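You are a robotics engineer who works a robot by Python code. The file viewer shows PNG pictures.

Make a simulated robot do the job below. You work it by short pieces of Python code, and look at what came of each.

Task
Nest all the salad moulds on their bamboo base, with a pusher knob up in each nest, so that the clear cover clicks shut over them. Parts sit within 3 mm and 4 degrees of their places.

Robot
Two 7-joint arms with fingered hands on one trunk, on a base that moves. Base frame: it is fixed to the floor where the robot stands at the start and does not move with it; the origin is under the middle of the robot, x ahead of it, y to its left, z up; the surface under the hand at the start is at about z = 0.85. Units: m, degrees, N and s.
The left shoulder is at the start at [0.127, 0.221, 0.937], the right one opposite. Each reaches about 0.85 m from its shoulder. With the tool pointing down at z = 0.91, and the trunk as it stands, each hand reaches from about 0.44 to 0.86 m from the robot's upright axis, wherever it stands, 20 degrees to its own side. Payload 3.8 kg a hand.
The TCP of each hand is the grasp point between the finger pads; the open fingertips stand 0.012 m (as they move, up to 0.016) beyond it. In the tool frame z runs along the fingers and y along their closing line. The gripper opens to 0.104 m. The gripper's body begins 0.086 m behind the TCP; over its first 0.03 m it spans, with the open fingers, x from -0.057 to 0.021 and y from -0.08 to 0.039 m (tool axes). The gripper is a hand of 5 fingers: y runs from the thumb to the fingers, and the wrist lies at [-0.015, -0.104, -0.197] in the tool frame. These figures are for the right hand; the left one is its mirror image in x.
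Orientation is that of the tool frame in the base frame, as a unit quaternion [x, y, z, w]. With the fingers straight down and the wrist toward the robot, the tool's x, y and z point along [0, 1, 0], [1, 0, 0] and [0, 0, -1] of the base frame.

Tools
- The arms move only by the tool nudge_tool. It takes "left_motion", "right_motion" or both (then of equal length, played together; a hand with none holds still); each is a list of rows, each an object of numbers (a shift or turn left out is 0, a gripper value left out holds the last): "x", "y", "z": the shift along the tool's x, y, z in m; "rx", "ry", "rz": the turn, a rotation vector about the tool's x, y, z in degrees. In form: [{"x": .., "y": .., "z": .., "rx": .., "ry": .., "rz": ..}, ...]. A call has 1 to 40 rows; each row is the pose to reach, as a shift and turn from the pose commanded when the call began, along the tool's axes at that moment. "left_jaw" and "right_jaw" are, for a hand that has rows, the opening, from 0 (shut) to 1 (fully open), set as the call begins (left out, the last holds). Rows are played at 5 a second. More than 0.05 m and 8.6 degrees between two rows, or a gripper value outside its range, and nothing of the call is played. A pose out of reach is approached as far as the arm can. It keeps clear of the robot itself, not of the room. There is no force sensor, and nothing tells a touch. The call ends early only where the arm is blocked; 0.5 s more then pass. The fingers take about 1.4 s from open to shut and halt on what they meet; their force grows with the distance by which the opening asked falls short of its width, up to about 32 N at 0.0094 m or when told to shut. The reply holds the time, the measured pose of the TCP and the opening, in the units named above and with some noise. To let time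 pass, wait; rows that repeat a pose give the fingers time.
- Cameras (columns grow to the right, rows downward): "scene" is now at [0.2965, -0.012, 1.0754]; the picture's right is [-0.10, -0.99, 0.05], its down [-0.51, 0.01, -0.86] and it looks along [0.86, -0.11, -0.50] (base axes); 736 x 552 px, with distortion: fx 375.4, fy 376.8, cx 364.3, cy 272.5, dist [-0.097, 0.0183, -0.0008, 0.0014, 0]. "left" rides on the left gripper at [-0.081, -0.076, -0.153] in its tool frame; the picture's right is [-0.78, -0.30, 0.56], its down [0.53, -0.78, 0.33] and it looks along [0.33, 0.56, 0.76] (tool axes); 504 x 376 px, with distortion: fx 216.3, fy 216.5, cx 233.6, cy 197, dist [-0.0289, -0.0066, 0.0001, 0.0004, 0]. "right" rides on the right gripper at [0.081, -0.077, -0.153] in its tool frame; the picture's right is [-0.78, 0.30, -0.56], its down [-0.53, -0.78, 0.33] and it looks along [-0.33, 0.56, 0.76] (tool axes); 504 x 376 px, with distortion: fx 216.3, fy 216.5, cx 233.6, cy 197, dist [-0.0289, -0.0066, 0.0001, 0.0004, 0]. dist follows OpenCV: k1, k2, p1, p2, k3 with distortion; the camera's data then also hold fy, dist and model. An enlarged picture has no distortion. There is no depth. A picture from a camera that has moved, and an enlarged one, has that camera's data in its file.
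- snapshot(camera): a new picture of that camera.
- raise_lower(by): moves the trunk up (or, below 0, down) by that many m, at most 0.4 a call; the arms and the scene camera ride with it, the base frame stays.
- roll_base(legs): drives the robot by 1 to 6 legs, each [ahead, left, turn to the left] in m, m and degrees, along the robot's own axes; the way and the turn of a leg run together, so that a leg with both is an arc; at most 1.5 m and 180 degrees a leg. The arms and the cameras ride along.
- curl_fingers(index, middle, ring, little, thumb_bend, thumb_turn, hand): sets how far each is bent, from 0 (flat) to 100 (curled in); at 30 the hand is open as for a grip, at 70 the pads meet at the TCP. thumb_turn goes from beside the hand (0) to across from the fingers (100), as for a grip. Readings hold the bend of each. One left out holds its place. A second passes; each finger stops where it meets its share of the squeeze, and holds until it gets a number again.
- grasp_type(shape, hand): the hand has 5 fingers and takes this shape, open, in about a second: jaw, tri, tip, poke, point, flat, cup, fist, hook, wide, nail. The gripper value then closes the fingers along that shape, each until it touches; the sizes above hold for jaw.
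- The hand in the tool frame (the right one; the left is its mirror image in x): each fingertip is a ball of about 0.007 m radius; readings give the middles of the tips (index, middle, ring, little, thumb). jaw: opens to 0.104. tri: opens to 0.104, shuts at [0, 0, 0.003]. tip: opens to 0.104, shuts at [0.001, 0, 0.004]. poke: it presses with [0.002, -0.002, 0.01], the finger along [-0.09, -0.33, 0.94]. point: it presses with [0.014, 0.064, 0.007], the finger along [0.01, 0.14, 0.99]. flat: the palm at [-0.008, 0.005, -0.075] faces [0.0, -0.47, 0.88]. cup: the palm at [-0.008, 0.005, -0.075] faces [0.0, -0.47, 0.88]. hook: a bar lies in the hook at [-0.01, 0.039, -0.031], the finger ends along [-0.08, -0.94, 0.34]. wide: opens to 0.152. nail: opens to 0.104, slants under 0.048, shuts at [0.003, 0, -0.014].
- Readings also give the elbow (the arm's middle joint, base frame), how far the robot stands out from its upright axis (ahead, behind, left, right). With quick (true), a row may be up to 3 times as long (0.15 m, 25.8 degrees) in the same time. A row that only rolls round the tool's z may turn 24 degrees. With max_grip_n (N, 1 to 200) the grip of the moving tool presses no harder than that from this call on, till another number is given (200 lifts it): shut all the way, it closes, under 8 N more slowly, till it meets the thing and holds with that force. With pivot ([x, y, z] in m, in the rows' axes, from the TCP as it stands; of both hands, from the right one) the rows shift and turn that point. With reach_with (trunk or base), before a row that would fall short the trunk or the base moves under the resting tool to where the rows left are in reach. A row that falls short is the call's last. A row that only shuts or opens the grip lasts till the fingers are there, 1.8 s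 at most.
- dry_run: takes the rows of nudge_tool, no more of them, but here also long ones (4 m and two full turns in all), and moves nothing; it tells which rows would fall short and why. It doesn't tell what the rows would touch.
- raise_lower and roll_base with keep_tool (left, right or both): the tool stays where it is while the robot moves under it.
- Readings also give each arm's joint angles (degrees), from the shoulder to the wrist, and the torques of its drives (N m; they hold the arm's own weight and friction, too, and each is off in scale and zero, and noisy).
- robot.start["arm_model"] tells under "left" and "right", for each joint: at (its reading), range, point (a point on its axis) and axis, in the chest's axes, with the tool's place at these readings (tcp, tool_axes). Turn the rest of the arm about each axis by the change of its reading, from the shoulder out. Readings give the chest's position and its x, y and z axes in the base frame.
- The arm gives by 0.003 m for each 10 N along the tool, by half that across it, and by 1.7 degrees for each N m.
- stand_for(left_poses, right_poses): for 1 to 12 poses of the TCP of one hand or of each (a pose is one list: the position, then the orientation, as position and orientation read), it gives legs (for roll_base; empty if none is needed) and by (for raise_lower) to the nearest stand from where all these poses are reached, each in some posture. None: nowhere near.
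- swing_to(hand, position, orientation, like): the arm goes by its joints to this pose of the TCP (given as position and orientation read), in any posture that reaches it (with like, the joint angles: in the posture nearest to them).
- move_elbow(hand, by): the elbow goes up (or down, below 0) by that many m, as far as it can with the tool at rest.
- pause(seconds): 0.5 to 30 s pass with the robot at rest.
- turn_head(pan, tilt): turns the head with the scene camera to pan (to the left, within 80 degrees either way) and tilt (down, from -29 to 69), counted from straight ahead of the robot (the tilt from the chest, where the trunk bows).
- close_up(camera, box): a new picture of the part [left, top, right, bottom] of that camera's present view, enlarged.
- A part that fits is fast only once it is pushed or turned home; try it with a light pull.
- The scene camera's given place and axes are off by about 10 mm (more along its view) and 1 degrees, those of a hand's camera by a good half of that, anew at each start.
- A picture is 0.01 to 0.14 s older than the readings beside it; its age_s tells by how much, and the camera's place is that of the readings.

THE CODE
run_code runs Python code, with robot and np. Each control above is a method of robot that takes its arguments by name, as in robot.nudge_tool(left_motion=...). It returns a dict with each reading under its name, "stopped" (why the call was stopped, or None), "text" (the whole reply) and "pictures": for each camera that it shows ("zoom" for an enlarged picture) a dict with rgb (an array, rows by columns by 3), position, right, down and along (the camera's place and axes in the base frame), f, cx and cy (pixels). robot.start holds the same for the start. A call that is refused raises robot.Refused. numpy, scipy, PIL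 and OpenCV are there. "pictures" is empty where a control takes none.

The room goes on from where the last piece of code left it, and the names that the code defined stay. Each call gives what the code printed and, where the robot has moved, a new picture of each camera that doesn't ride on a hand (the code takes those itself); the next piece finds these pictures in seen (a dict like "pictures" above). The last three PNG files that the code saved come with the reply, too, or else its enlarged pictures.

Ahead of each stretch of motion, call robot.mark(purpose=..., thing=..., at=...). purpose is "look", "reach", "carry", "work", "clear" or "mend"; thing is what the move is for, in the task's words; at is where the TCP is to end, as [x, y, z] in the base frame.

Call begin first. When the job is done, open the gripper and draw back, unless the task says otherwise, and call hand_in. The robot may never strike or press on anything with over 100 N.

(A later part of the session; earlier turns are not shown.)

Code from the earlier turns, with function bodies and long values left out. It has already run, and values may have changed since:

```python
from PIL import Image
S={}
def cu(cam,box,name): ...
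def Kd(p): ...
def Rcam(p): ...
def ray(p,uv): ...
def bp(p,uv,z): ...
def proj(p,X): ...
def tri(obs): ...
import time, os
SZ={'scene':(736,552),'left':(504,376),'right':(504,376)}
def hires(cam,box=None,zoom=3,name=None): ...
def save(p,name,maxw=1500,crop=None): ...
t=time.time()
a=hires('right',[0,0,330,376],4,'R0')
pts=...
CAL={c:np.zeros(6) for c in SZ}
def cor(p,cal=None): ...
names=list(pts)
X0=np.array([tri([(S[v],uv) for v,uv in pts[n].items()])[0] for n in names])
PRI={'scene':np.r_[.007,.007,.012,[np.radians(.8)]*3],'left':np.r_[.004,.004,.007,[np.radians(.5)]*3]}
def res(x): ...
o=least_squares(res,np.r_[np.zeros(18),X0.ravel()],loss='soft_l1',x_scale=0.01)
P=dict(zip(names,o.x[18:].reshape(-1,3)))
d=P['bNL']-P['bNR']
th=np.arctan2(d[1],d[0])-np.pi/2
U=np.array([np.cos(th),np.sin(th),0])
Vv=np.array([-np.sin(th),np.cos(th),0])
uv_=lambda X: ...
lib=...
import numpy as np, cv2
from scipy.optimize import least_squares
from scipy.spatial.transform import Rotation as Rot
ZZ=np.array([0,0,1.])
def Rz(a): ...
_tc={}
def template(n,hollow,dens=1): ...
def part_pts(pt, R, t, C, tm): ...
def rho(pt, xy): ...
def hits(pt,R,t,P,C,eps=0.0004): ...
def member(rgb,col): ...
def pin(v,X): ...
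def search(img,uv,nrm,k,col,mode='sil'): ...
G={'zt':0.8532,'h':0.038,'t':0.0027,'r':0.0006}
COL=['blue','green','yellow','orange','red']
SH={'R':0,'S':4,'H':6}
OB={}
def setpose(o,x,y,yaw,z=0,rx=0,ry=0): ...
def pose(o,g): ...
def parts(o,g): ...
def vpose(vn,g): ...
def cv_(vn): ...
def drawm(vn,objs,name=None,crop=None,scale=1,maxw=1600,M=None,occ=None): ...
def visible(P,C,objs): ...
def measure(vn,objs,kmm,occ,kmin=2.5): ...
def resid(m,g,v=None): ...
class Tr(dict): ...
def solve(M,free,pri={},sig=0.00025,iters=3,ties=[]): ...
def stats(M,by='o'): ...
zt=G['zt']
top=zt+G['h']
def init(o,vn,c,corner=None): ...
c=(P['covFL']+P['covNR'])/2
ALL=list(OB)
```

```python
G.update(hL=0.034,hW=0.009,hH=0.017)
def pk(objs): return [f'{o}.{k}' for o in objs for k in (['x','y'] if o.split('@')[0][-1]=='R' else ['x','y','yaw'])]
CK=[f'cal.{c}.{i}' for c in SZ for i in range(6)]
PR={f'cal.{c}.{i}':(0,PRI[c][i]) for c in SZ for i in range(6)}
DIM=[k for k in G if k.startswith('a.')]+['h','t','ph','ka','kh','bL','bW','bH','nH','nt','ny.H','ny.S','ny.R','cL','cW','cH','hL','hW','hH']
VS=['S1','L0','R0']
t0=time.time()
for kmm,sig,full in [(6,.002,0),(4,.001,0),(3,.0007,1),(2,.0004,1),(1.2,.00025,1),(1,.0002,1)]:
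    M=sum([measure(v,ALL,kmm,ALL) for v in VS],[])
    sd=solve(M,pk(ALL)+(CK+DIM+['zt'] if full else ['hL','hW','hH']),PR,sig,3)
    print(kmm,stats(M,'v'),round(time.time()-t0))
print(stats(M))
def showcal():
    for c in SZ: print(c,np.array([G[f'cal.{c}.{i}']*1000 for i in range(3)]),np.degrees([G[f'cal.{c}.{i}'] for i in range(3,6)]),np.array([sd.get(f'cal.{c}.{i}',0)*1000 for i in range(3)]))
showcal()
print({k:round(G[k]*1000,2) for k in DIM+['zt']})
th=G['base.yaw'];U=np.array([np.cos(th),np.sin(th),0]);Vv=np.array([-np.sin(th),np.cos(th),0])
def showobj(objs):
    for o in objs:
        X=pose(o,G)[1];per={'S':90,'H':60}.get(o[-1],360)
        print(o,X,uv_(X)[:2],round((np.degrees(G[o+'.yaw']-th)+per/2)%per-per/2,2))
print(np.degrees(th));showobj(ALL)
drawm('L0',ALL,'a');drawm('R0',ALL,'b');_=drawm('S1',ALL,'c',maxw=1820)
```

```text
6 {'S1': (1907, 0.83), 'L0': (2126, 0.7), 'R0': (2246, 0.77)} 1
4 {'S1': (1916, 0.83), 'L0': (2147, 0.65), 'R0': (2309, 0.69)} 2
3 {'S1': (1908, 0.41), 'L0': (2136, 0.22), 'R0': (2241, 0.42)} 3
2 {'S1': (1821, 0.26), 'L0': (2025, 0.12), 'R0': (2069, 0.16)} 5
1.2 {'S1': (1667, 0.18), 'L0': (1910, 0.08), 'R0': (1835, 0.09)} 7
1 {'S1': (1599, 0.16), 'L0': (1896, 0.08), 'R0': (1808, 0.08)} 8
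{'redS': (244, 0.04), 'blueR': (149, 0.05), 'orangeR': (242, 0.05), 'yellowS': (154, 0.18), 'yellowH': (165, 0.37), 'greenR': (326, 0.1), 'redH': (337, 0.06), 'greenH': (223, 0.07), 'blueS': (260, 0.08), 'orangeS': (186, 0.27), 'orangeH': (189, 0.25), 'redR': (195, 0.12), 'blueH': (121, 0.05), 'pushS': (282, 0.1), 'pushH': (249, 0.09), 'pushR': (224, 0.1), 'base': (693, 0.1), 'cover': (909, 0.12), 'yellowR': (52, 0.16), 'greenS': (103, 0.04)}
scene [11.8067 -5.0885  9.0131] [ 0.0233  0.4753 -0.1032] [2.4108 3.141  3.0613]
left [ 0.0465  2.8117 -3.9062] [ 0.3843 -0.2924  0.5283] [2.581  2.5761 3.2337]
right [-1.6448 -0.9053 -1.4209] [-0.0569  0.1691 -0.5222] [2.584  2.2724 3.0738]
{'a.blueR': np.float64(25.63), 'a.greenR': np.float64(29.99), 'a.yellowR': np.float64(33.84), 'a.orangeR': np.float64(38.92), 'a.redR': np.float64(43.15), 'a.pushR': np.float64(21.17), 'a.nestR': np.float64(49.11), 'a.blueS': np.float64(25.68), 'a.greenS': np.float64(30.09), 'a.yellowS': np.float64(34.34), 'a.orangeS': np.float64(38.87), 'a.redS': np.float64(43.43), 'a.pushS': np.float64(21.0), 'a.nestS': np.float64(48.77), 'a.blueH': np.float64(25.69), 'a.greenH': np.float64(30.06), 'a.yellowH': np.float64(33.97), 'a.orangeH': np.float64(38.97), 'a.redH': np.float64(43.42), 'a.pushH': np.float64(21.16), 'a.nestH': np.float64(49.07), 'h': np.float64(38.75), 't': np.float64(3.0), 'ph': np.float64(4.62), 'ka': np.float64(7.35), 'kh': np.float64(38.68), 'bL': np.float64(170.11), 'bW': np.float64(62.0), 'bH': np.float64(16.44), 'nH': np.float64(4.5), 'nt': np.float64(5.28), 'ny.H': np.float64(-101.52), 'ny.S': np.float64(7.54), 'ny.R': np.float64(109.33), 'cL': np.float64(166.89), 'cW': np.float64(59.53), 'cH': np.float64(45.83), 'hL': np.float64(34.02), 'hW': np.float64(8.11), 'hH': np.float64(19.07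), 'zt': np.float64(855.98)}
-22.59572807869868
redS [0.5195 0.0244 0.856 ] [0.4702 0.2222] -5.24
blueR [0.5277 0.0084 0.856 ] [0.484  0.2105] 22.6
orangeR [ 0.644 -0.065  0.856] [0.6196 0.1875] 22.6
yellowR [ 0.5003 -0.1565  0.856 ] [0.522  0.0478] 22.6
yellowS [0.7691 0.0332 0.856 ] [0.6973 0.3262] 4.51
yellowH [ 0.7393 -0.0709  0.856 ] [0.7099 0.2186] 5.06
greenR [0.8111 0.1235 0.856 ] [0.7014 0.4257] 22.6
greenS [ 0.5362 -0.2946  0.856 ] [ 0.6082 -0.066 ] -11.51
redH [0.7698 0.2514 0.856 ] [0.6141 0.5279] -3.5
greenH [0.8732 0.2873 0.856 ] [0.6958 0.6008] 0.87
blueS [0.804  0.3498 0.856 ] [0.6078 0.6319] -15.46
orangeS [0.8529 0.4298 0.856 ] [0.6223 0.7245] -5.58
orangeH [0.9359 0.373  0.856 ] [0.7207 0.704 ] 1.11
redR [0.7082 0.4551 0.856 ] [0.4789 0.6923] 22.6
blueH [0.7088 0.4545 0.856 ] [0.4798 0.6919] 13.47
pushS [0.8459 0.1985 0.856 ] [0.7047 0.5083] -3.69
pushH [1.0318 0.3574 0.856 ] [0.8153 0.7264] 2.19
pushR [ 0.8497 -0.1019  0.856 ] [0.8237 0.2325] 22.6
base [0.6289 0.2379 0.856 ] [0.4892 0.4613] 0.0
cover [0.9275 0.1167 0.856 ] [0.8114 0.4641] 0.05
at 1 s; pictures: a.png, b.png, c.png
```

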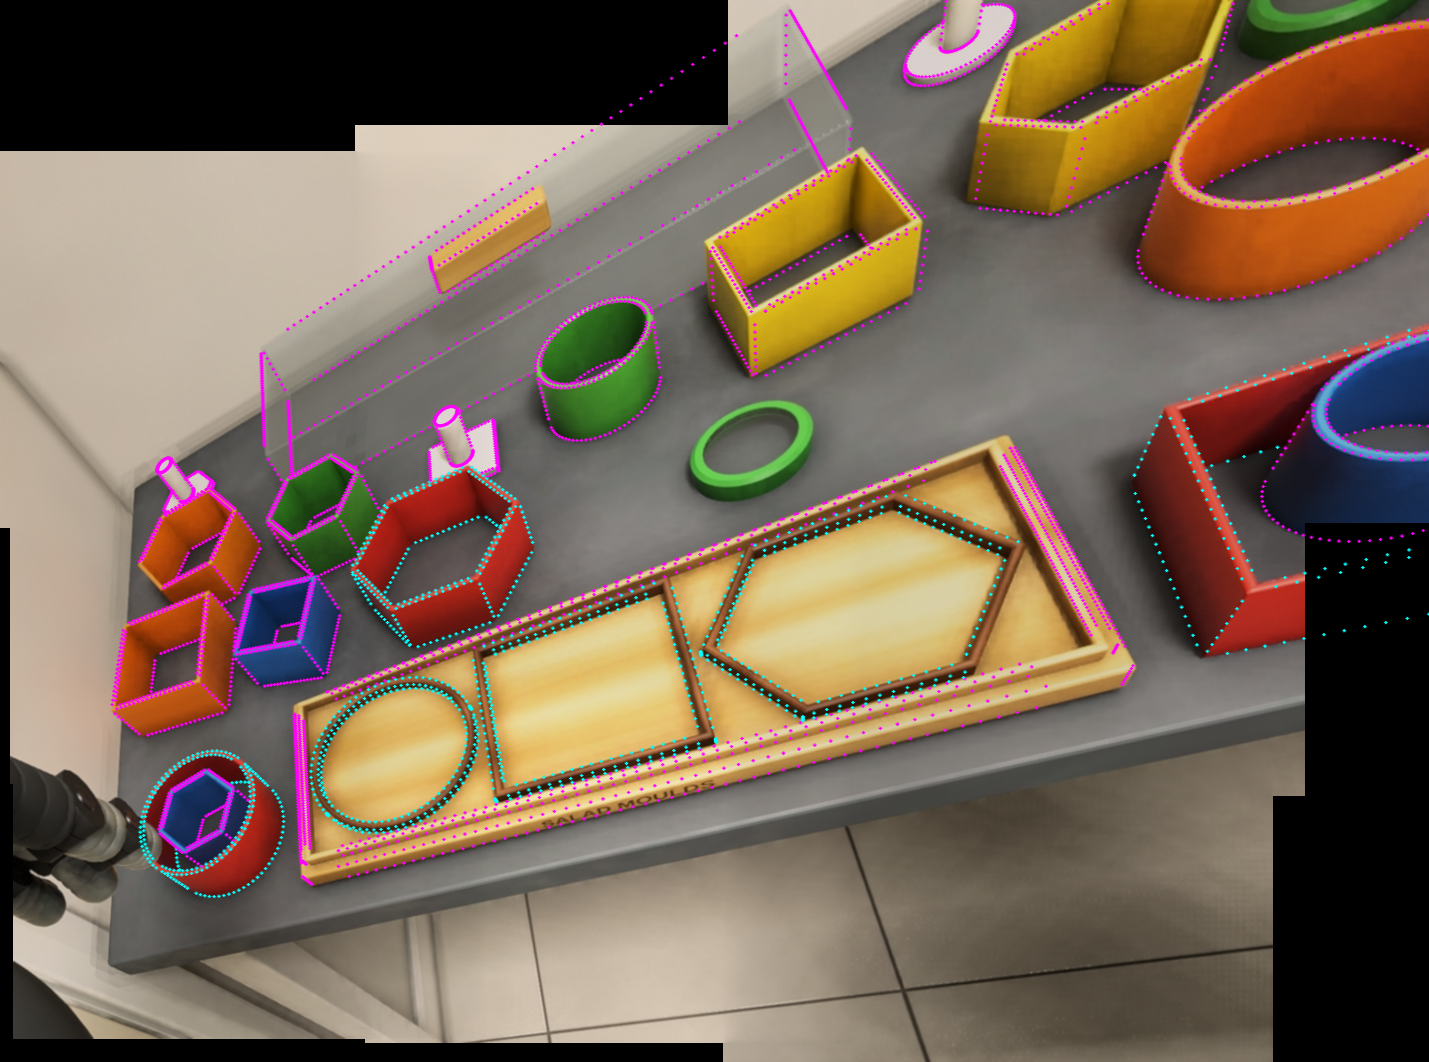

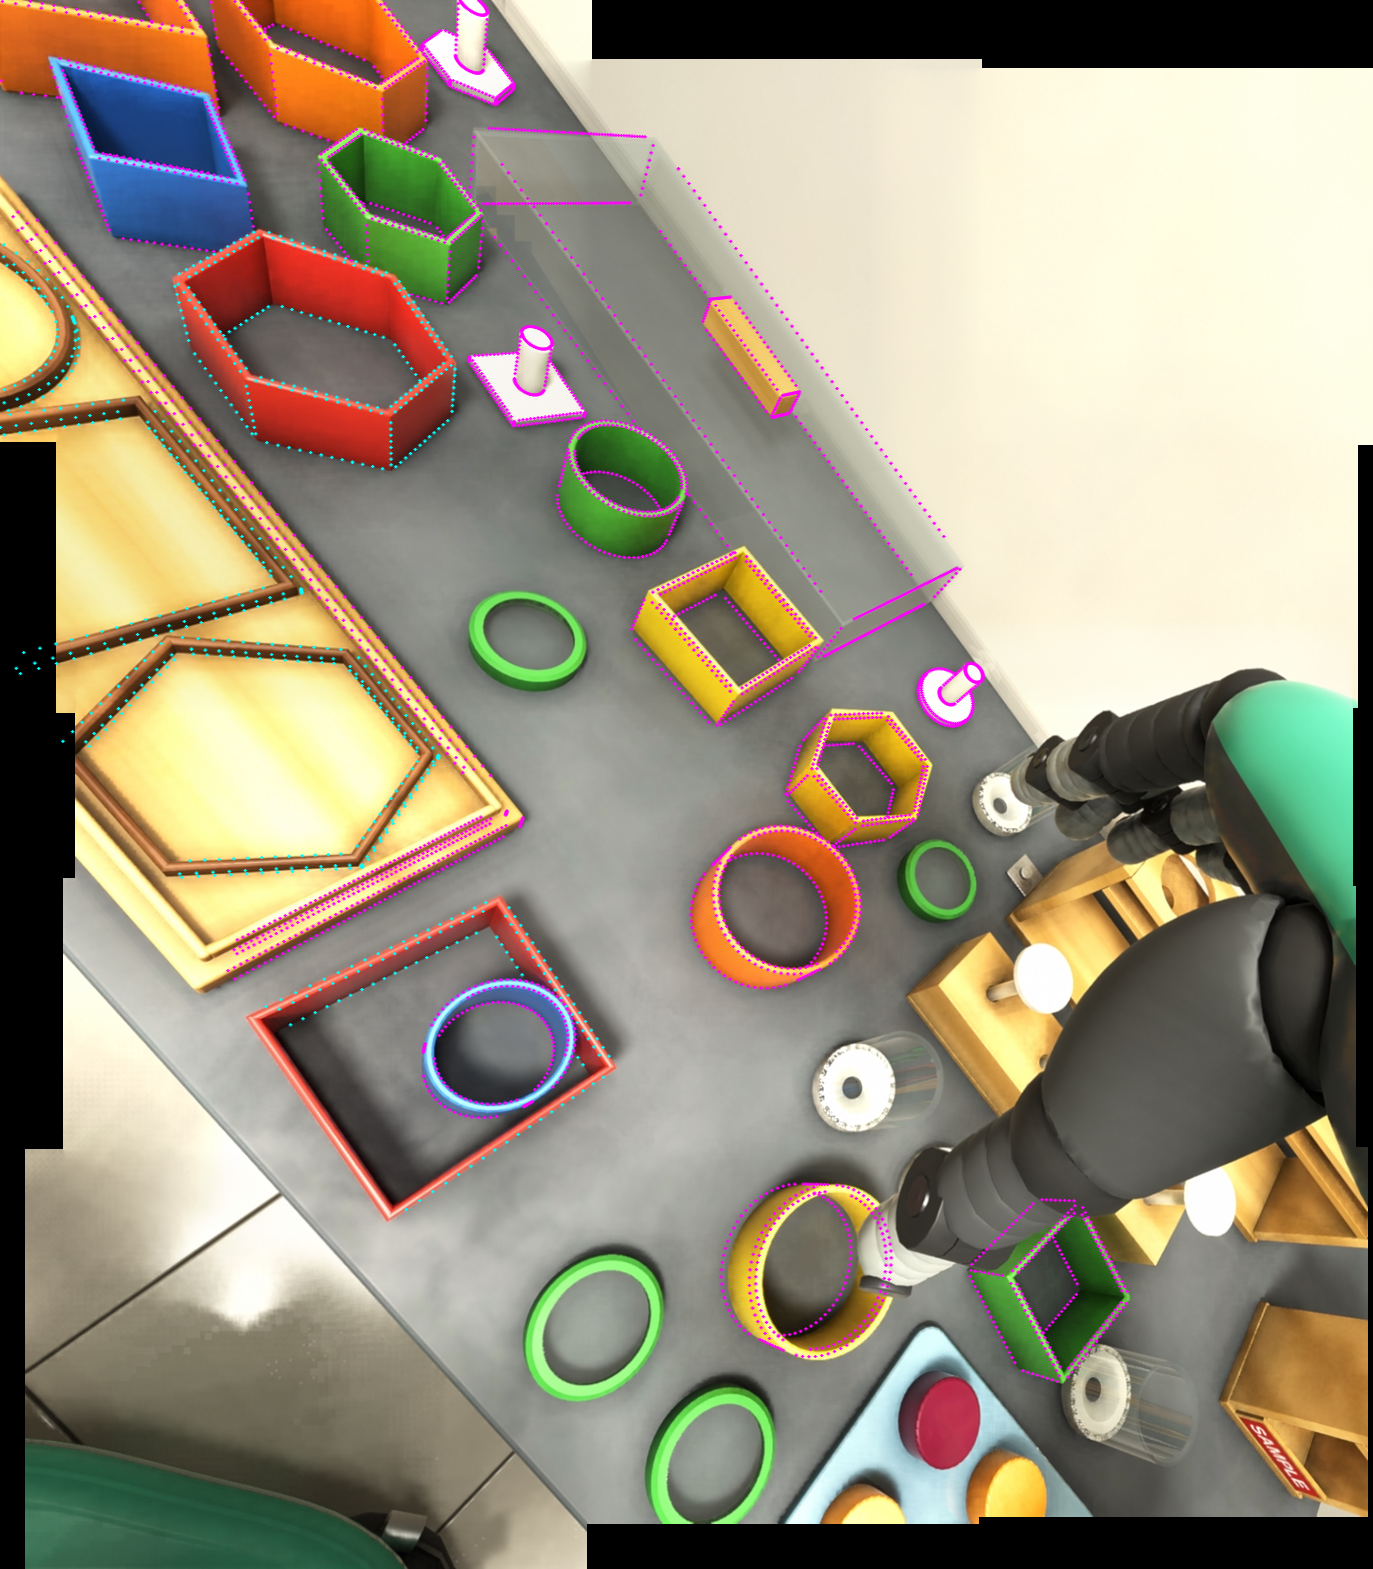

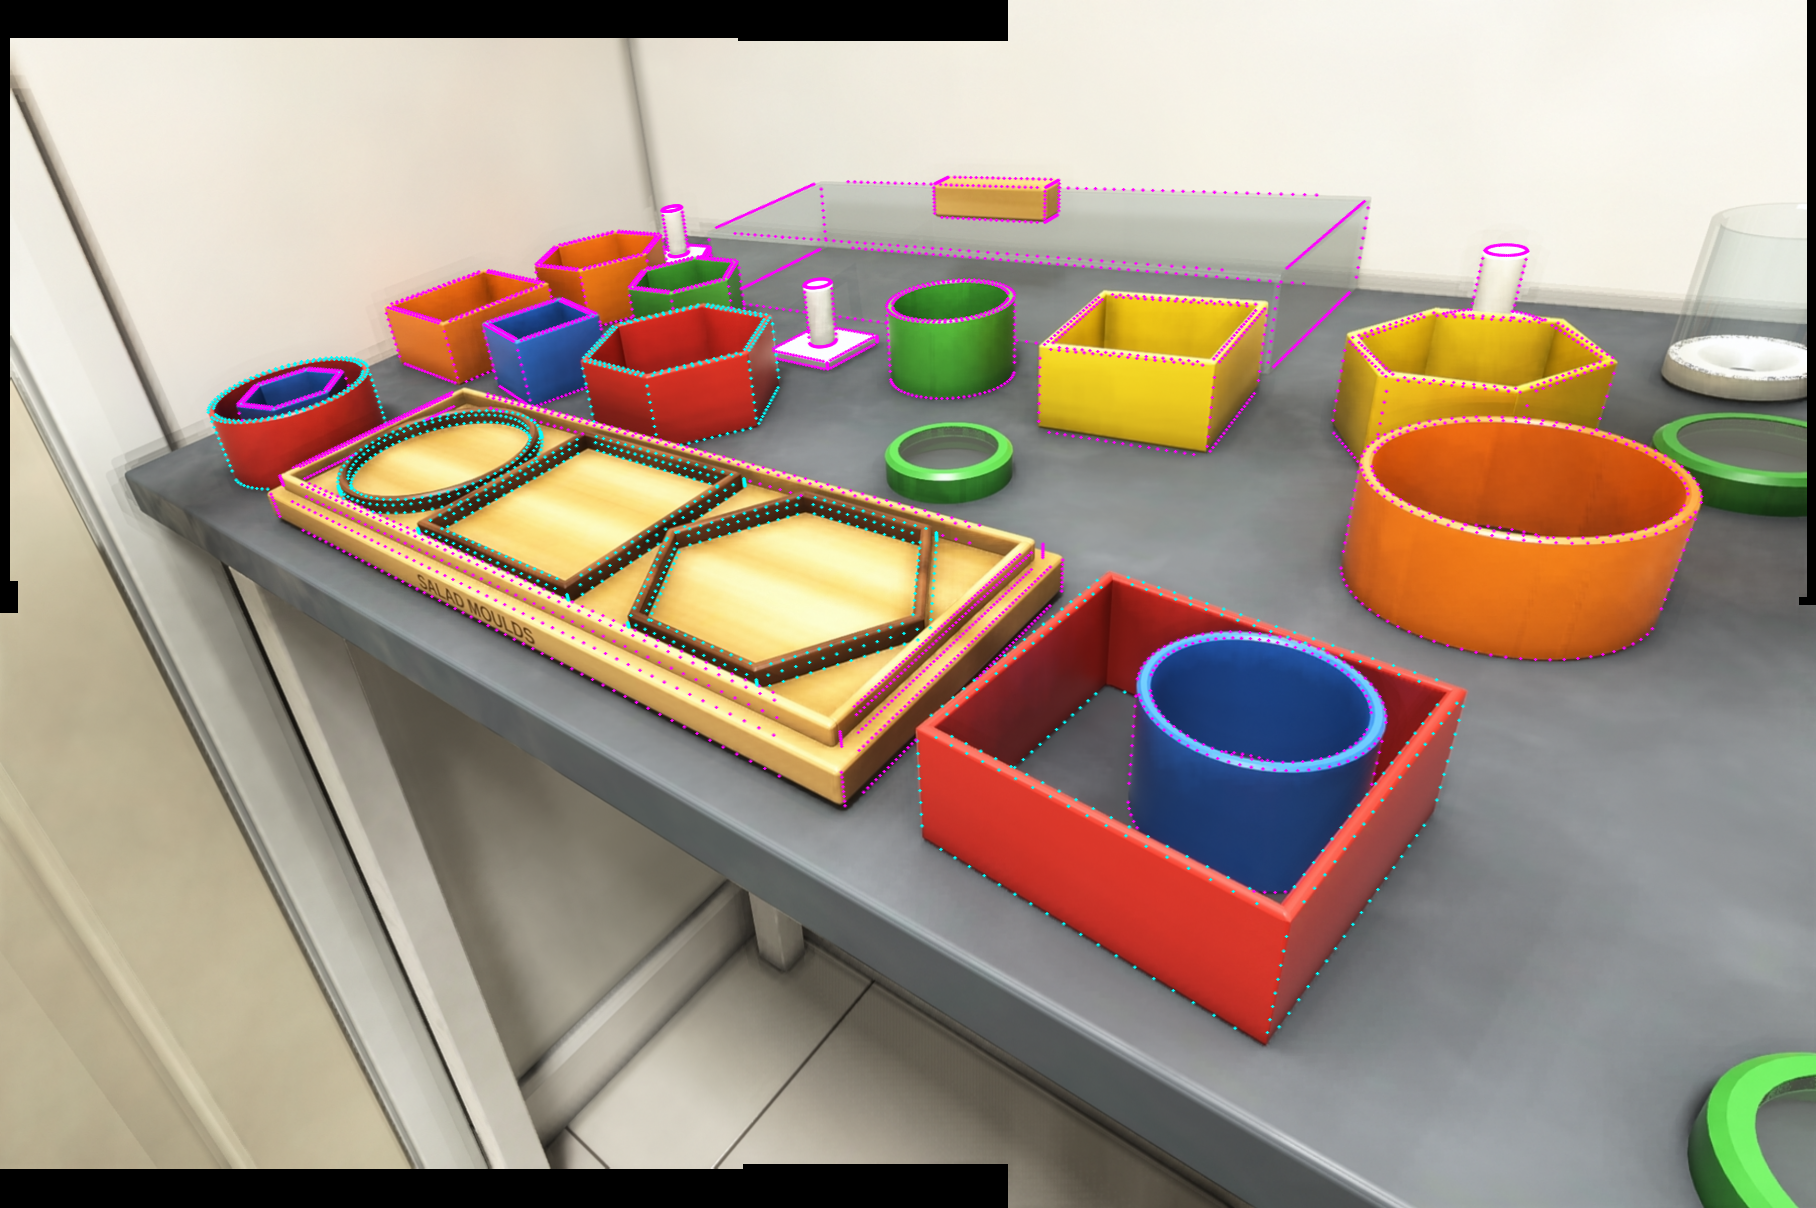

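```python
def vline(obs):
    A=[];b=[]
    for vn,uv in obs:
        p=cv_(vn);r=ray(p,uv)[0];n=np.array([-r[1],r[0]]);n/=np.linalg.norm(n);A.append(n);b.append(n@p['position'][:2])
    x=np.linalg.lstsq(np.array(A),np.array(b),rcond=None)[0];return uv_(np.r_[x,0]),np.array(A)@x-b
print('corner',vline([('S1',(632,50)),('S1',(654,195)),('L0',(10,365)),('L0',(110,485))]))
zt=G['zt']
for vn,q in [('L0',[(135,488),(109,941),(120,700),(930,2),(250,413)]),('S1',[(126,472),(1400,292),(1600,310)]),('R0',[(490,3),(580,125),(935,602),(1035,740)])]:
    print(vn,[uv_(X)[:2] for X in bp(cv_(vn),q,zt)])
print('door',vline([('s1',(77,166)),('l0',(159,268))]))
X,e=tri([(cv_('s1'),(77,166)),(cv_('l0'),(159,272))]);print(uv_(X),e)
for vv in (0.80,0.82):
    p=cv_('s1');r=ray(p,[(77,166),(0,190),(185,246)]);s=(vv-p['position']@Vv)/(r@Vv);print([uv_(p['position']+a*b) for a,b in zip(s,r)])
print('robot base pts',[uv_(X) for X in bp(cv_('R0'),[(400,1520),(470,1560),(200,1480)],0.1)])
print('leg',[uv_(X) for X in bp(cv_('s1'),[(325,505),(410,418)],0.0)])
AM=robot.start['arm_model']
def fk(side,q):
    m=AM[side];T=np.eye(4);pts=[]
    for a,p,d in zip(m['axis'],m['point'],np.radians(np.array(q)-m['at'])):
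        a=np.array(a);p=np.array(p);pts.append(T[:3,:3]@p+T[:3,3]);R=Rot.from_rotvec(a/np.linalg.norm(a)*d).as_matrix()
        M=np.eye(4);M[:3,:3]=R;M[:3,3]=p-R@p;T=T@M
    return T[:3,:3]@np.array(m['tcp'])+T[:3,3],T[:3,:3]@np.array(m['tool_axes']).T,np.array(pts)
def chest(rd): return np.array(rd['chest position']),np.array(rd['chest axes']).T
cp,cR=chest(robot.start)
for s in ['left','right']:
    p,R,pt=fk(s,AM[s]['at']);print(s,cR@p+cp,(cR@R).round(3).tolist(),cR@pt[3]+cp)
    p,R,pt=fk(s,np.zeros(7));print(pt,p)
def Rtool(yaw):  # yaw: direction of the tool's y in the base frame (rad)
    return Rz(yaw)@np.array([[0,1,0],[1,0,0],[0,0,-1.]]).T
def W(u,v,z): return U*u+Vv*v+ZZ*z
def pq(u,v,z,yd): return list(map(float,W(u,v,z)))+list(map(float,Rot.from_matrix(Rtool(th+np.radians(yd))).as_quat()))
Lp=[pq(.815,.726,.885,20),pq(.489,.36,.93,0),pq(.489,.36,.90,0),pq(.479,.692,.885,0),pq(.622,.7245,.885,-5),pq(.489,.47,.90,0),pq(.489,.57,.90,0),pq(.811,.464,.91,0)]
Rp=[pq(.824,.2325,.885,30),pq(.608,-.066,.885,-11),pq(.489,.57,.90,30),pq(.489,.47,.90,0),pq(.489,.47,.95,90),pq(.697,.326,.885,94),pq(.47,.222,.885,-5),pq(.489,.36,.9,0)]
print(robot.stand_for(left_poses=Lp,right_poses=Rp)['text'])
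print(robot.stand_for(left_poses=Lp)['text'])
print(robot.stand_for(right_poses=Rp)['text'])
```

```text
corner (array([0.878 , 0.8087, 0.    ]), array([ 0.0007, -0.0007,  0.0007, -0.0007]))
L0 [array([0.8691, 0.7873]), array([0.4229, 0.7887]), array([0.6321, 0.791 ]), array([0.8737, 0.2303]), array([0.8759, 0.666 ])]
S1 [array([0.4063, 0.7848]), array([0.8692, 0.2769]), array([0.8667, 0.2001])]
R0 [array([0.8677, 0.7835]), array([0.8684, 0.691 ]), array([0.874 , 0.2946]), array([0.8734, 0.1695])]
door (array([ 2.2023, 22.7254,  0.    ]), array([-0., -0.]))
[0.2776 0.7551 1.0268] [array([-31.,   9.]), array([  4.8, -22.8])]
[array([0.3187, 0.8   , 1.022 ]), array([0.223 , 0.8   , 1.0234]), array([0.4128, 0.8   , 0.8495])]
[array([0.3204, 0.82  , 1.0204]), array([0.2218, 0.82  , 1.0219]), array([0.4174, 0.82  , 0.8426])]
robot base pts [array([ 0.2593, -0.084 ,  0.1   ]), array([ 0.2757, -0.166 ,  0.1   ]), array([0.1855, 0.0775, 0.1   ])]
leg [array([0.445 , 0.7607, 0.    ]), array([0.8314, 0.761 , 0.    ])]
left [0.455  0.408  1.1129] [[0.0, 1.0, -0.0], [1.0, 0.0, -0.0], [-0.0, -0.0, -1.0]] [0.2033 0.4894 1.0232]
[[ 0.0396  0.152   0.0001]
 [ 0.0396  0.221   0.    ]
 [ 0.0397  0.2211 -0.0876]
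 [ 0.0694  0.2211 -0.2919]
 [ 0.0398  0.2211 -0.3969]
 [ 0.0399  0.2212 -0.6199]
 [ 0.0399  0.2212 -0.6749]] [ 0.0047  0.2063 -0.8403]
right [ 0.5513 -0.0731  1.1204] [[0.0, 1.0, 0.0], [1.0, -0.0, 0.0], [0.0, 0.0, -1.0]] [ 0.3624 -0.3087  1.0882]
[[ 0.0396 -0.1522  0.0001]
 [ 0.0396 -0.2212  0.0001]
 [ 0.0397 -0.2212 -0.0875]
 [ 0.0694 -0.2211 -0.292 ]
 [ 0.0398 -0.2211 -0.3969]
 [ 0.0399 -0.2211 -0.62  ]
 [ 0.0399 -0.2211 -0.675 ]] [ 0.0046 -0.2061 -0.8404]
legs: [[0.3, 0.15, 0.0], [0.0, 0.0, -15.0]]
by: 0.3
legs: [[0.3, 0.15, 0.0], [0.0, 0.0, -15.0]]
by: 0.3
legs: [[0.075, 0.075, 0.0], [0.0, 0.0, 15.0]]
by: 0.0
at 1 s; pictures: scene
```

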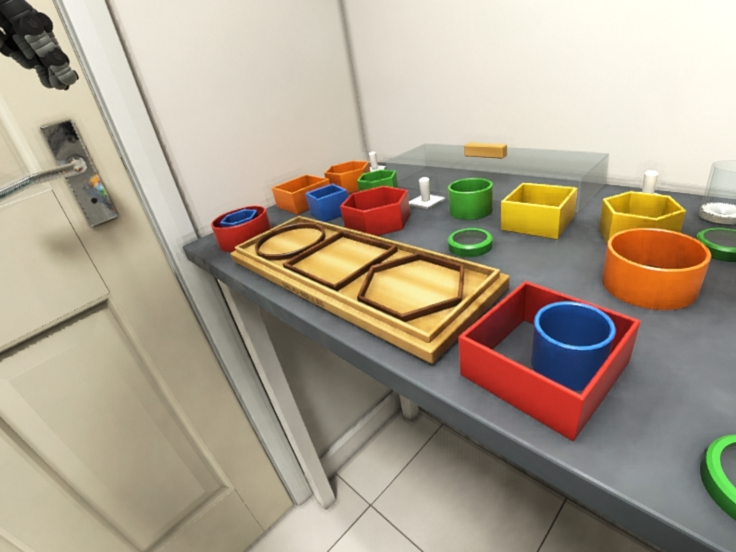

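```python
robot.mark(purpose='reach',thing='square pusher',at=[0.846,0.199,0.884])
rd=robot.raise_lower(by=0.28,keep_tool='both')
print(rd['text'])
```

```text
time: 6.1
left_position: [0.4561, 0.4098, 1.1118]
left_orientation: [0.707, 0.707, -0.001, -0.001]
left_width: 0.1038
left_shape: jaw
left_bend: [30.0, 30.0, 30.0, 30.0, 30.0, 97.0]
left_fingertips: [[-0.0065, 0.0586, 0.0033], [0.0112, 0.0592, 0.0045], [0.0277, 0.0597, 0.0], [0.0429, 0.0565, -0.0184], [-0.0005, -0.0589, 0.0022]]
left_joint angles: [115.6, 92.9, -103.3, 113.7, 79.0, -65.0, 23.2]
left_joint torques: [8.16, -4.52, 9.05, -0.13, -0.25, 0.75, 0.02]
left_elbow: [0.0381, 0.5153, 1.2549]
right_position: [0.5519, -0.0714, 1.1192]
right_orientation: [0.707, 0.707, -0.001, 0.0]
right_width: 0.1037
right_shape: jaw
right_bend: [30.0, 30.0, 30.0, 30.0, 30.0, 97.0]
right_fingertips: [[0.0064, 0.0591, 0.0032], [-0.0106, 0.0586, 0.0035], [-0.0281, 0.0583, 0.0001], [-0.0423, 0.0561, -0.0191], [0.0002, -0.0595, 0.0015]]
right_joint angles: [95.0, 35.2, -83.1, 98.8, -119.8, 81.2, -115.8]
right_joint torques: [16.93, 0.89, 9.37, -1.11, -0.63, -0.39, 0.0]
right_elbow: [0.2806, -0.3651, 1.271]
trunk travel left (down, up): [-0.33, 0.126]
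robot x, y, heading: [-0.0016, 0.0014, 0.2]
stands out: [0.628, 0.316, 0.576, 0.433]
chest position: [-0.0166, 0.001, 1.2571]
chest axes: [[0.999, 0.0, -0.0451], [0.0, 1.0, -0.0001], [0.0451, 0.0001, 0.999]]
head pan, tilt: [24.9, 7.9]
at 6 s; pictures: scene
```

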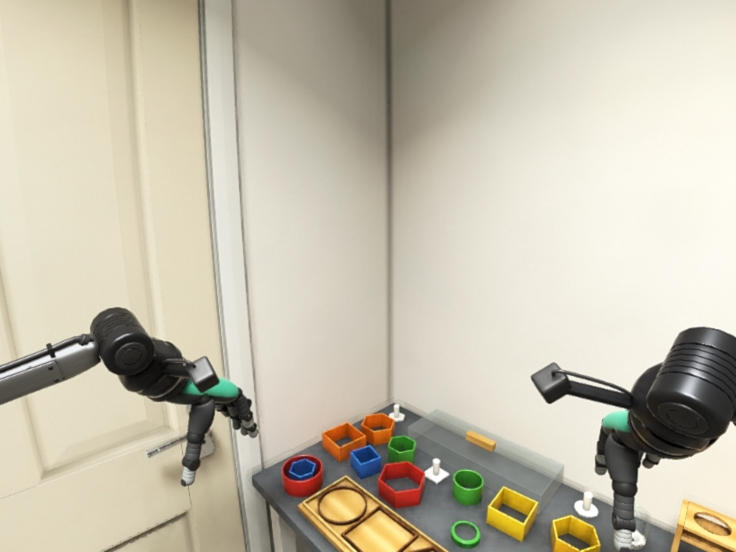

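```python
print({k:v for k,v in seen['scene'].items() if k!='rgb'})
a=hires('scene',[240,385,736,552],4,'S2')
RD=rd
def tcp(side,rd=None):
    rd=rd or RD;return np.array(rd[side+'_position']),Rot.from_quat(rd[side+'_orientation']).as_matrix()
def rows_from(p0,R0,poses):
    out=[]
    for p,R in poses:
        d=R0.T@(p-p0);w=np.degrees(Rot.from_matrix(R0.T@R).as_rotvec())
        out.append(dict(x=float(d[0]),y=float(d[1]),z=float(d[2]),rx=float(w[0]),ry=float(w[1]),rz=float(w[2])))
    return out
def dry_rel(side,poses):
    p0,R0=tcp(side);return robot.dry_run(**{side+'_motion':rows_from(p0,R0,poses)})
def rel(u,v,z,yd,st):
    Q=Rz(-np.radians(st[2]));return Q@np.array([u-st[0],v-st[1],z]),Rtool(np.radians(yd-st[2]))
st=(0.16,0.30,0)
r=dry_rel('left',[rel(.705,.508,1.0,0,st),rel(.705,.508,.885,0,st),rel(.705,.508,.96,0,st),rel(.489,.469,.96,0,st),rel(.489,.469,.9,0,st),rel(.489,.36,.96,0,st),rel(.489,.36,.9,0,st),rel(.815,.726,.96,10,st),rel(.815,.726,.885,10,st)])
print(r.keys());print(r['text'])
r=dry_rel('right',[rel(.608,-.066,1.0,-11,st),rel(.608,-.066,.885,-11,st),rel(.608,-.066,.96,-11,st),rel(.489,.469,.96,0,st),rel(.489,.469,.9,0,st),rel(.489,.57,.96,45,st),rel(.489,.57,.9,45,st),rel(.824,.2325,.96,0,st),rel(.824,.2325,.885,0,st)])
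print(r['text'])
_=drawm('S2',ALL,'a')
```

```text
{'position': array([0.1194, 0.0455, 1.4444]), 'right': array([ 0.4211, -0.9068, -0.0189]), 'down': array([-0.1697, -0.0583, -0.9838]), 'along': array([ 0.891 ,  0.4175, -0.1785]), 'f': 375.4, 'cx': 364.3, 'cy': 272.5, 'fy': 376.8, 'dist': array([-0.097 ,  0.0183, -0.0008,  0.0014,  0.    ]), 'model': 'radial', 'age_s': 0.047}
dict_keys(['stopped', 'text', 'left hand would fall short', 'left fingertips at the last pose, as now bent (base frame)', 'pictures'])
left hand would fall short: row 4, 5 (row 4: joint 4 at its end (1 is at the shoulder); short by 0.031 m and 0.0 degrees; another posture of the arm reaches the last pose; with reach_with the robot looks for a place from which the rows are in reach)
left fingertips at the last pose, as now bent (base frame): [[0.713, 0.43, 0.884], [0.711, 0.447, 0.883], [0.709, 0.463, 0.887], [0.703, 0.478, 0.906], [0.597, 0.415, 0.885]]
every row is in reach
right fingertips at the last pose, as now bent (base frame): [[0.722, -0.062, 0.884], [0.723, -0.079, 0.883], [0.723, -0.096, 0.887], [0.721, -0.111, 0.906], [0.605, -0.068, 0.885]]
at 6 s; pictures: scene, a.png
```

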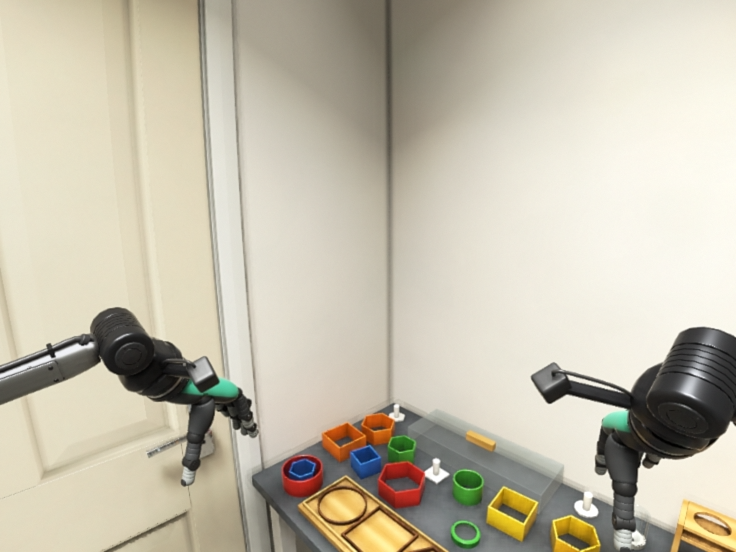

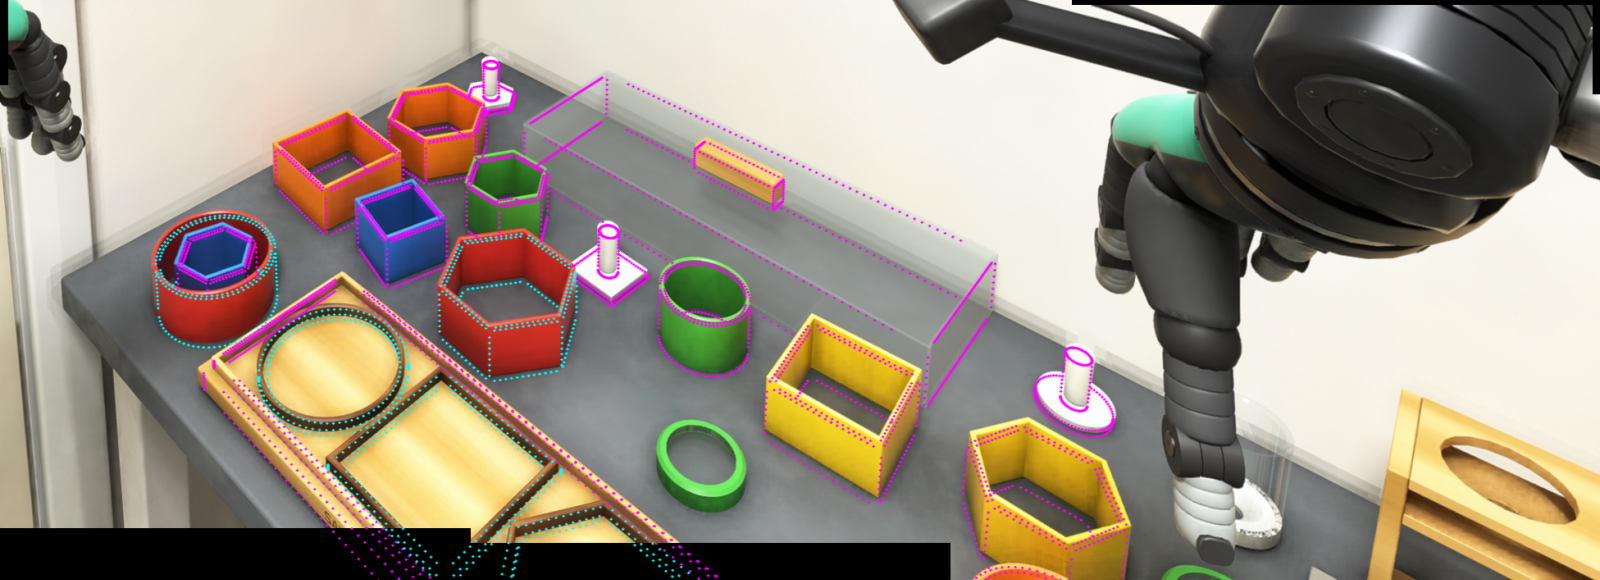

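```python
def ik(side,p,R,q0,cp,cR,elb=None,wq=1e-3):
    pc=cR.T@(p-cp);Rc=cR.T@R;rg=np.array(AM[side]['range'])
    def f(q):
        a,B,pt=fk(side,q)
        r=list((a-pc)*1000)+list(Rot.from_matrix(B.T@Rc).as_rotvec()*300)+list((q-q0)*wq)
        if elb is not None: r+=list((pt[3]-elb)*3)
        return np.array(r)
    o=least_squares(f,np.clip(q0,rg[:,0]+.5,rg[:,1]-.5),bounds=(rg[:,0],rg[:,1]))
    a,B,pt=fk(side,o.x);return o.x,np.linalg.norm(a-pc),cR@pt[3]+cp
cp,cR=chest(RD)
st=(0.125,0.35,0)
qL=np.array([40,20,-20,90,0,-80,0.])
best=None
for q5 in (-90,0,90):
  for q6 in(-70,70):
    for q7 in (-90,0,90):
        q,e,el=ik('left',*rel(.68,.53,1.02,0,st),np.array([40,20,-20,90,q5,q6,q7.]),cp,cR,elb=np.array([0.15,0.30,-0.25]))
        if e<0.001: print(q.round(0),el)
```

```text
Traceback (most recent call last):
  File "code11", line 18
    q,e,el=ik('left',*rel(.68,.53,1.02,0,st),np.array([40,20,-20,90,q5,q6,q7.]),cp,cR,elb=np.array([0.15,0.30,-0.25]))
                                                                             ^
SyntaxError: invalid syntax
at 6 s; pictures: none, as the robot has not moved
```

```python
def ik(side,p,R,q0,cp,cR,elb=None,wq=1e-3):
    pc=cR.T@(p-cp);Rc=cR.T@R;rg=np.array(AM[side]['range'])
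    def f(q):
        a,B,pt=fk(side,q)
        r=list((a-pc)*1000)+list(Rot.from_matrix(B.T@Rc).as_rotvec()*300)+list((q-q0)*wq)
        if elb is not None: r+=list((pt[3]-elb)*3)
        return np.array(r)
    o=least_squares(f,np.clip(q0,rg[:,0]+.5,rg[:,1]-.5),bounds=(rg[:,0],rg[:,1]))
    a,B,pt=fk(side,o.x);return o.x,np.linalg.norm(a-pc),cR@pt[3]+cp
cp,cR=chest(RD)
st=(0.125,0.35,0)
qc=np.array(RD['left_joint angles'])
for ey,ez in [(0.5,-0.05),(0.42,-0.15),(0.36,-0.2),(0.30,-0.25),(0.25,-0.25)]:
    qc,e,el=ik('left',*rel(.68,.52,1.02,0,st),qc,cp,cR,elb=np.array([0.2,ey,ez]));print(qc.round(0),round(e,4),el)
for nm,a in dict(pushS=(.705,.508,.885,0),nestS=(.489,.469,.9,0),nestSh=(.489,.469,.96,0),nestH=(.489,.36,.96,0),nestH2=(.489,.36,.9,0),nestR=(.489,.571,.96,0),nestR30=(.489,.571,.96,-30),redR=(.479,.692,.885,0),redRh=(.479,.692,.96,0),orS=(.622,.7245,.885,-5),pushH=(.815,.726,.885,0),cov=(.811,.464,.912,0),covP=(.489,.461,.98,0)).items():
    q,e,el=ik('left',*rel(*a,st),qc,cp,cR,elb=np.array([0.1,0.29,-0.28]));print(nm,q.round(0),round(e,4),el+[st[0],st[1],0])
```

```text
[ 77.  50. -78. 104.  50. -71.  57.] 0.0 [0.2274 0.4269 1.2064]
[ 51.  40. -45. 104.  36. -84.  43.] 0.0 [0.2162 0.3921 1.1143]
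[ 41.  28. -29. 104.  25. -91.  31.] 0.0 [0.2076 0.3453 1.0634]
[ 35.  14. -17. 104.  12. -95.  19.] 0.0 [0.1996 0.2867 1.03  ]
[ 33.   6. -10. 104.   4. -96.  11.] 0.0 [0.195  0.2457 1.0187]
pushS [ 27.   9. -17.  88.   5. -73.  17.] 0.0 [0.2933 0.6111 1.0033]
nestS [ -4.  22. -27. 134.  -4. -86.  35.] 0.0 [0.1408 0.6712 0.9792]
nestSh [  2.  19. -25. 140.  -2. -98.  31.] 0.0 [0.1696 0.6533 0.9742]
nestH [  15.   10.  -46.  129.  -11. -104.   44.] 0.0 [0.2314 0.603  0.9757]
nestH2 [ 11.  15. -49. 124. -12. -94.  48.] 0.0 [0.2092 0.6245 0.9731]
nestR [ -9.  14.   0. 143.  10. -93.  11.] 0.0 [0.1184 0.6443 0.9724]
nestR30 [ -6.  11.  11. 137.  33. -96. -22.] 0.0 [0.1364 0.6321 0.9683]
redR [-14.   1.  26. 130.  22. -80. -19.] 0.0 [0.088  0.5913 0.9687]
redRh [ -7.   4.  29. 138.  23. -96. -16.] 0.0 [0.1273 0.6062 0.9645]
orS [ 12.  14.  19. 100.  24. -78. -21.] 0.0 [0.2216 0.6498 0.982 ]
pushH [ 58.  17.  -2.  32.  21. -53. -17.] 0.0 [0.3943 0.6579 1.1207]
cov [ 52.  -0. -20.  51.   5. -63.  18.] 0.0 [0.3885 0.5615 1.0875]
covP [   5.   17.  -27.  141.   -2. -103.   31.] 0.0 [0.1879 0.6442 0.9737]
at 6 s; pictures: none, as the robot has not moved
```

```python
X,e=tri([(cor(seen['scene']|{'cam':'scene'},{'scene':np.array([G[f'cal.scene.{i}'] for i in range(6)])}),(199,437)),(cv_('s1'),(77,166))]);print('handle root',uv_(X),e)
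st=(0.125,0.335,0)
p,R=rel(.69,.51,1.01,0,st)
qL,e,el=ik('left',p,R,np.array([35,14,-17,104,12,-95,19.]),cp,cR,elb=np.array([0.2,0.29,-0.25]))
hx,hy,hh=RD['robot x, y, heading'];Q=Rz(np.radians(hh))
rd=robot.swing_to(hand='left',position=[float(x) for x in p],orientation=[float(x) for x in Rot.from_matrix(R).as_quat()],like=[float(x) for x in qL])
rd=robot.grasp_type(shape='tri',hand='left');RD=rd
print(qL.round(1));print(rd['text'])
```

```text
handle root [0.3064 0.7672 1.0214] [array([ 4.7, -3.2]), array([-6.2,  4.8])]
[ 34.6  12.6 -14.7 100.9  10.8 -92.7  16.6]
time: 10.8
left_position: [0.5653, 0.1753, 1.0104]
left_orientation: [0.707, 0.708, 0.001, 0.0]
left_width: 0.1021
left_shape: tri
left_bend: [31.0, 30.0, 92.0, 92.0, 30.0, 97.0]
left_fingertips: [[-0.0088, 0.0581, 0.0034], [0.0093, 0.0586, 0.0042], [0.0252, -0.0076, -0.0504], [0.0367, -0.0086, -0.0559], [-0.0005, -0.0589, 0.0022]]
left_joint angles: [34.3, 12.5, -14.5, 100.8, 10.7, -92.4, 16.4]
left_joint torques: [13.59, 0.3, 2.57, 6.14, -0.25, 0.84, 0.03]
left_elbow: [0.1987, 0.2784, 1.0296]
right_position: [0.5516, -0.0714, 1.1186]
right_orientation: [0.707, 0.707, 0.0, 0.0]
right_width: 0.1037
right_shape: jaw
right_bend: [30.0, 30.0, 30.0, 30.0, 30.0, 97.0]
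right_fingertips: [[0.0064, 0.0591, 0.0032], [-0.0106, 0.0586, 0.0035], [-0.0281, 0.0583, 0.0001], [-0.0423, 0.0561, -0.0191], [0.0002, -0.0595, 0.0015]]
right_joint angles: [94.3, 35.1, -82.5, 98.8, -120.3, 81.5, -116.0]
right_joint torques: [16.12, 0.37, 9.27, -0.89, -0.68, -0.52, 0.04]
right_elbow: [0.2806, -0.3651, 1.271]
trunk travel left (down, up): [-0.33, 0.126]
robot x, y, heading: [-0.0016, 0.0014, 0.2]
stands out: [0.641, 0.316, 0.34, 0.433]
chest position: [-0.0167, -0.0004, 1.2584]
chest axes: [[0.999, 0.0, -0.0439], [0.0, 1.0, 0.0], [0.0439, 0.0, 0.999]]
head pan, tilt: [24.9, 7.9]
at 11 s; pictures: scene
```

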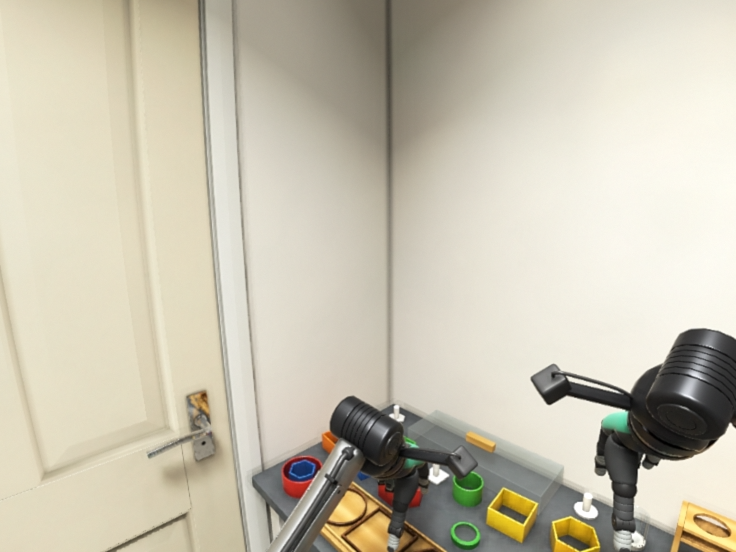

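```python
a=hires('left',None,2.5,'L1');S['L1']['rd']=RD
tgt=W(st[0],st[1],0)[:2];hx,hy,hh=RD['robot x, y, heading']
dth=th-np.radians(hh);d=Rz(-np.radians(hh))[:2,:2]@(tgt-[hx,hy])
Vm=np.array([[np.sin(dth),-(1-np.cos(dth))],[1-np.cos(dth),np.sin(dth)]])/dth
v=np.linalg.solve(Vm,d);print(tgt,d,v,np.degrees(dth))
rd=robot.roll_base(legs=[[float(v[0]),float(v[1]),float(np.degrees(dth))]]);print(rd['stopped'])
rd=robot.turn_head(pan=10,tilt=50);RD=rd
print(rd['text']);print(uv_(np.r_[rd['robot x, y, heading'][:2],0]))
_=drawm('L1',ALL,'a')
```

```text
[0.2441 0.2613] [0.2466 0.259 ] [0.1918 0.3046] -22.795728078698684
None
time: 15.1
left_position: [0.8368, 0.1973, 1.0109]
left_orientation: [0.835, 0.55, 0.0, 0.001]
left_width: 0.1021
left_shape: tri
left_bend: [31.0, 30.0, 95.0, 96.0, 30.0, 97.0]
left_fingertips: [[-0.0088, 0.0581, 0.0034], [0.0093, 0.0586, 0.0042], [0.0244, -0.0075, -0.0548], [0.0361, -0.0077, -0.0608], [0.0, -0.0604, 0.0019]]
left_joint angles: [34.3, 12.5, -14.5, 100.8, 10.7, -92.4, 16.4]
left_joint torques: [13.59, 0.24, 2.51, 6.21, -0.24, 0.86, 0.04]
left_elbow: [0.5388, 0.4392, 1.0302]
right_position: [0.7268, -0.0226, 1.1199]
right_orientation: [0.835, 0.55, 0.0, 0.0]
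right_width: 0.1037
right_shape: jaw
right_bend: [30.0, 30.0, 30.0, 30.0, 30.0, 97.0]
right_fingertips: [[0.0064, 0.0591, 0.0032], [-0.0106, 0.0586, 0.0035], [-0.0281, 0.0583, 0.0001], [-0.0423, 0.0561, -0.0191], [0.0002, -0.0595, 0.0015]]
right_joint angles: [94.3, 35.1, -82.5, 98.8, -120.3, 81.5, -116.0]
right_joint torques: [16.18, 0.2, 9.13, -0.81, -0.67, -0.43, -0.01]
right_elbow: [0.3567, -0.1841, 1.2707]
trunk travel left (down, up): [-0.33, 0.126]
robot x, y, heading: [0.2475, 0.2625, -23.1]
stands out: [0.641, 0.39, 0.34, 0.433]
chest position: [0.2337, 0.2669, 1.2591]
chest axes: [[0.9176, -0.3951, -0.0438], [0.3955, 0.9185, 0.0], [0.0402, -0.0174, 0.999]]
head pan, tilt: [10.1, 49.9]
[0.1276 0.3374 0.    ]
at 15 s; pictures: scene, a.png
```

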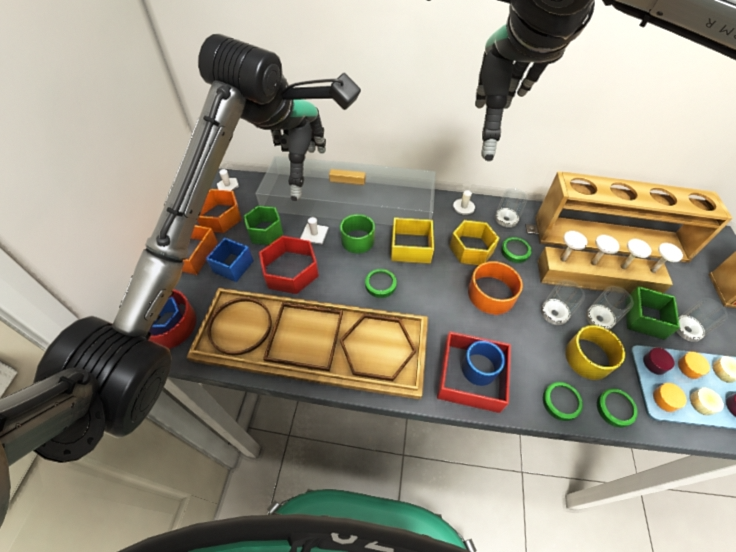

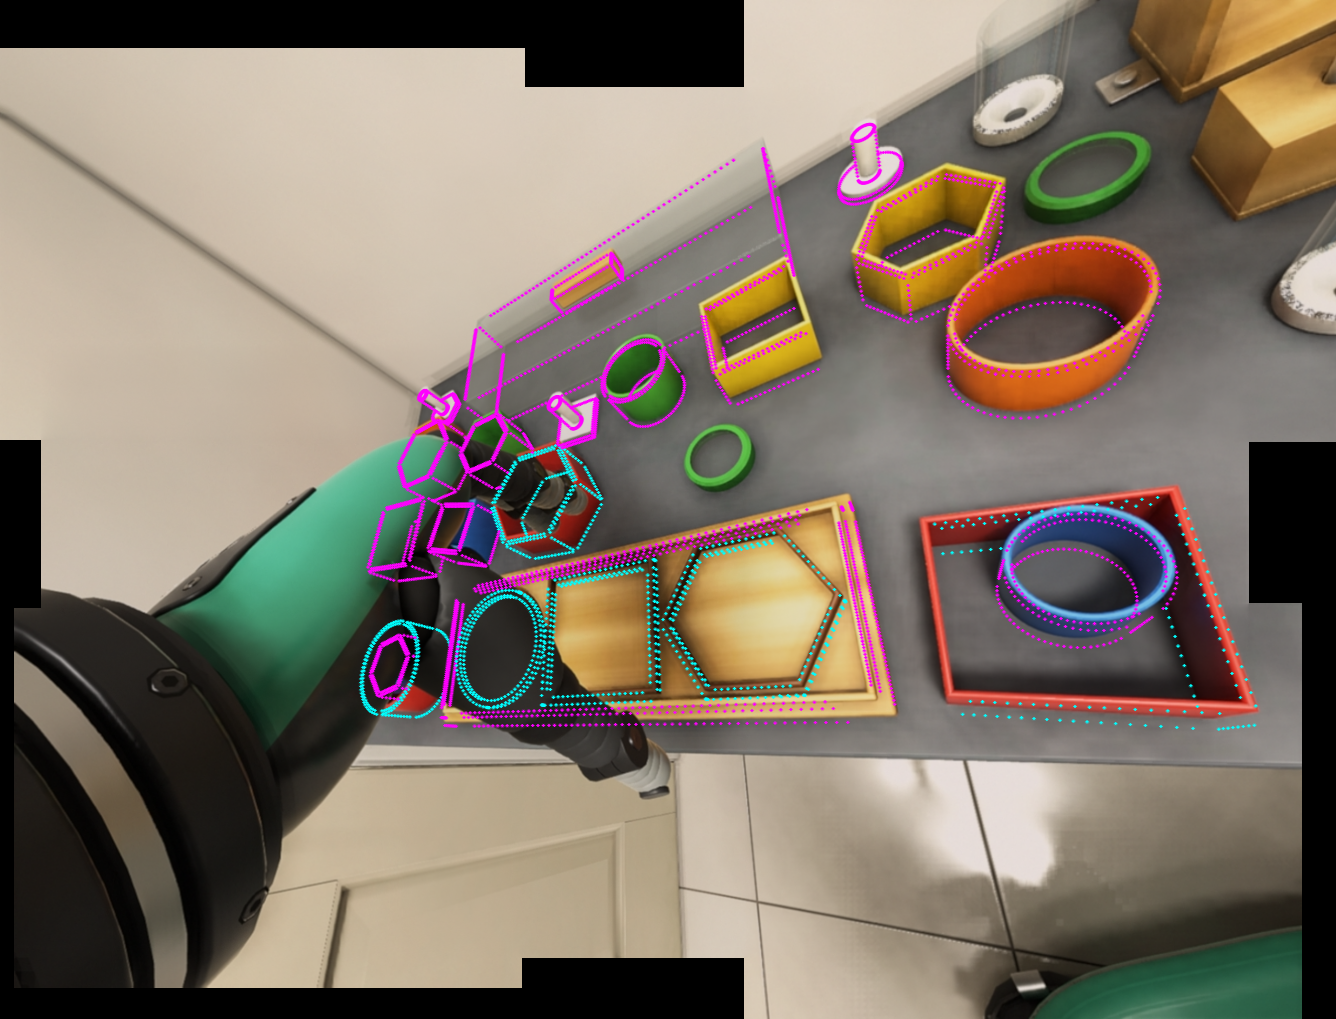

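```python
a=hires('scene',[130,150,736,430],5,'S3');a['stand']=1;a['rd']=RD
a=hires('left',[120,60,504,376],3,'L2');a['stand']=1;a['rd']=RD
a=hires('right',[0,0,400,376],3,'R2');a['stand']=1;a['rd']=RD
print(S['S3']['rgb'].shape)
save(S['S3'],'a',2000,crop=[0,0,1900,1600]);save(S['S3'],'b',2000,crop=[1700,0,3600,1600]);save(S['R2'],'c',2000)
```

```text
(1477, 3067, 3)
at 15 s; pictures: a.png, b.png, c.png
```

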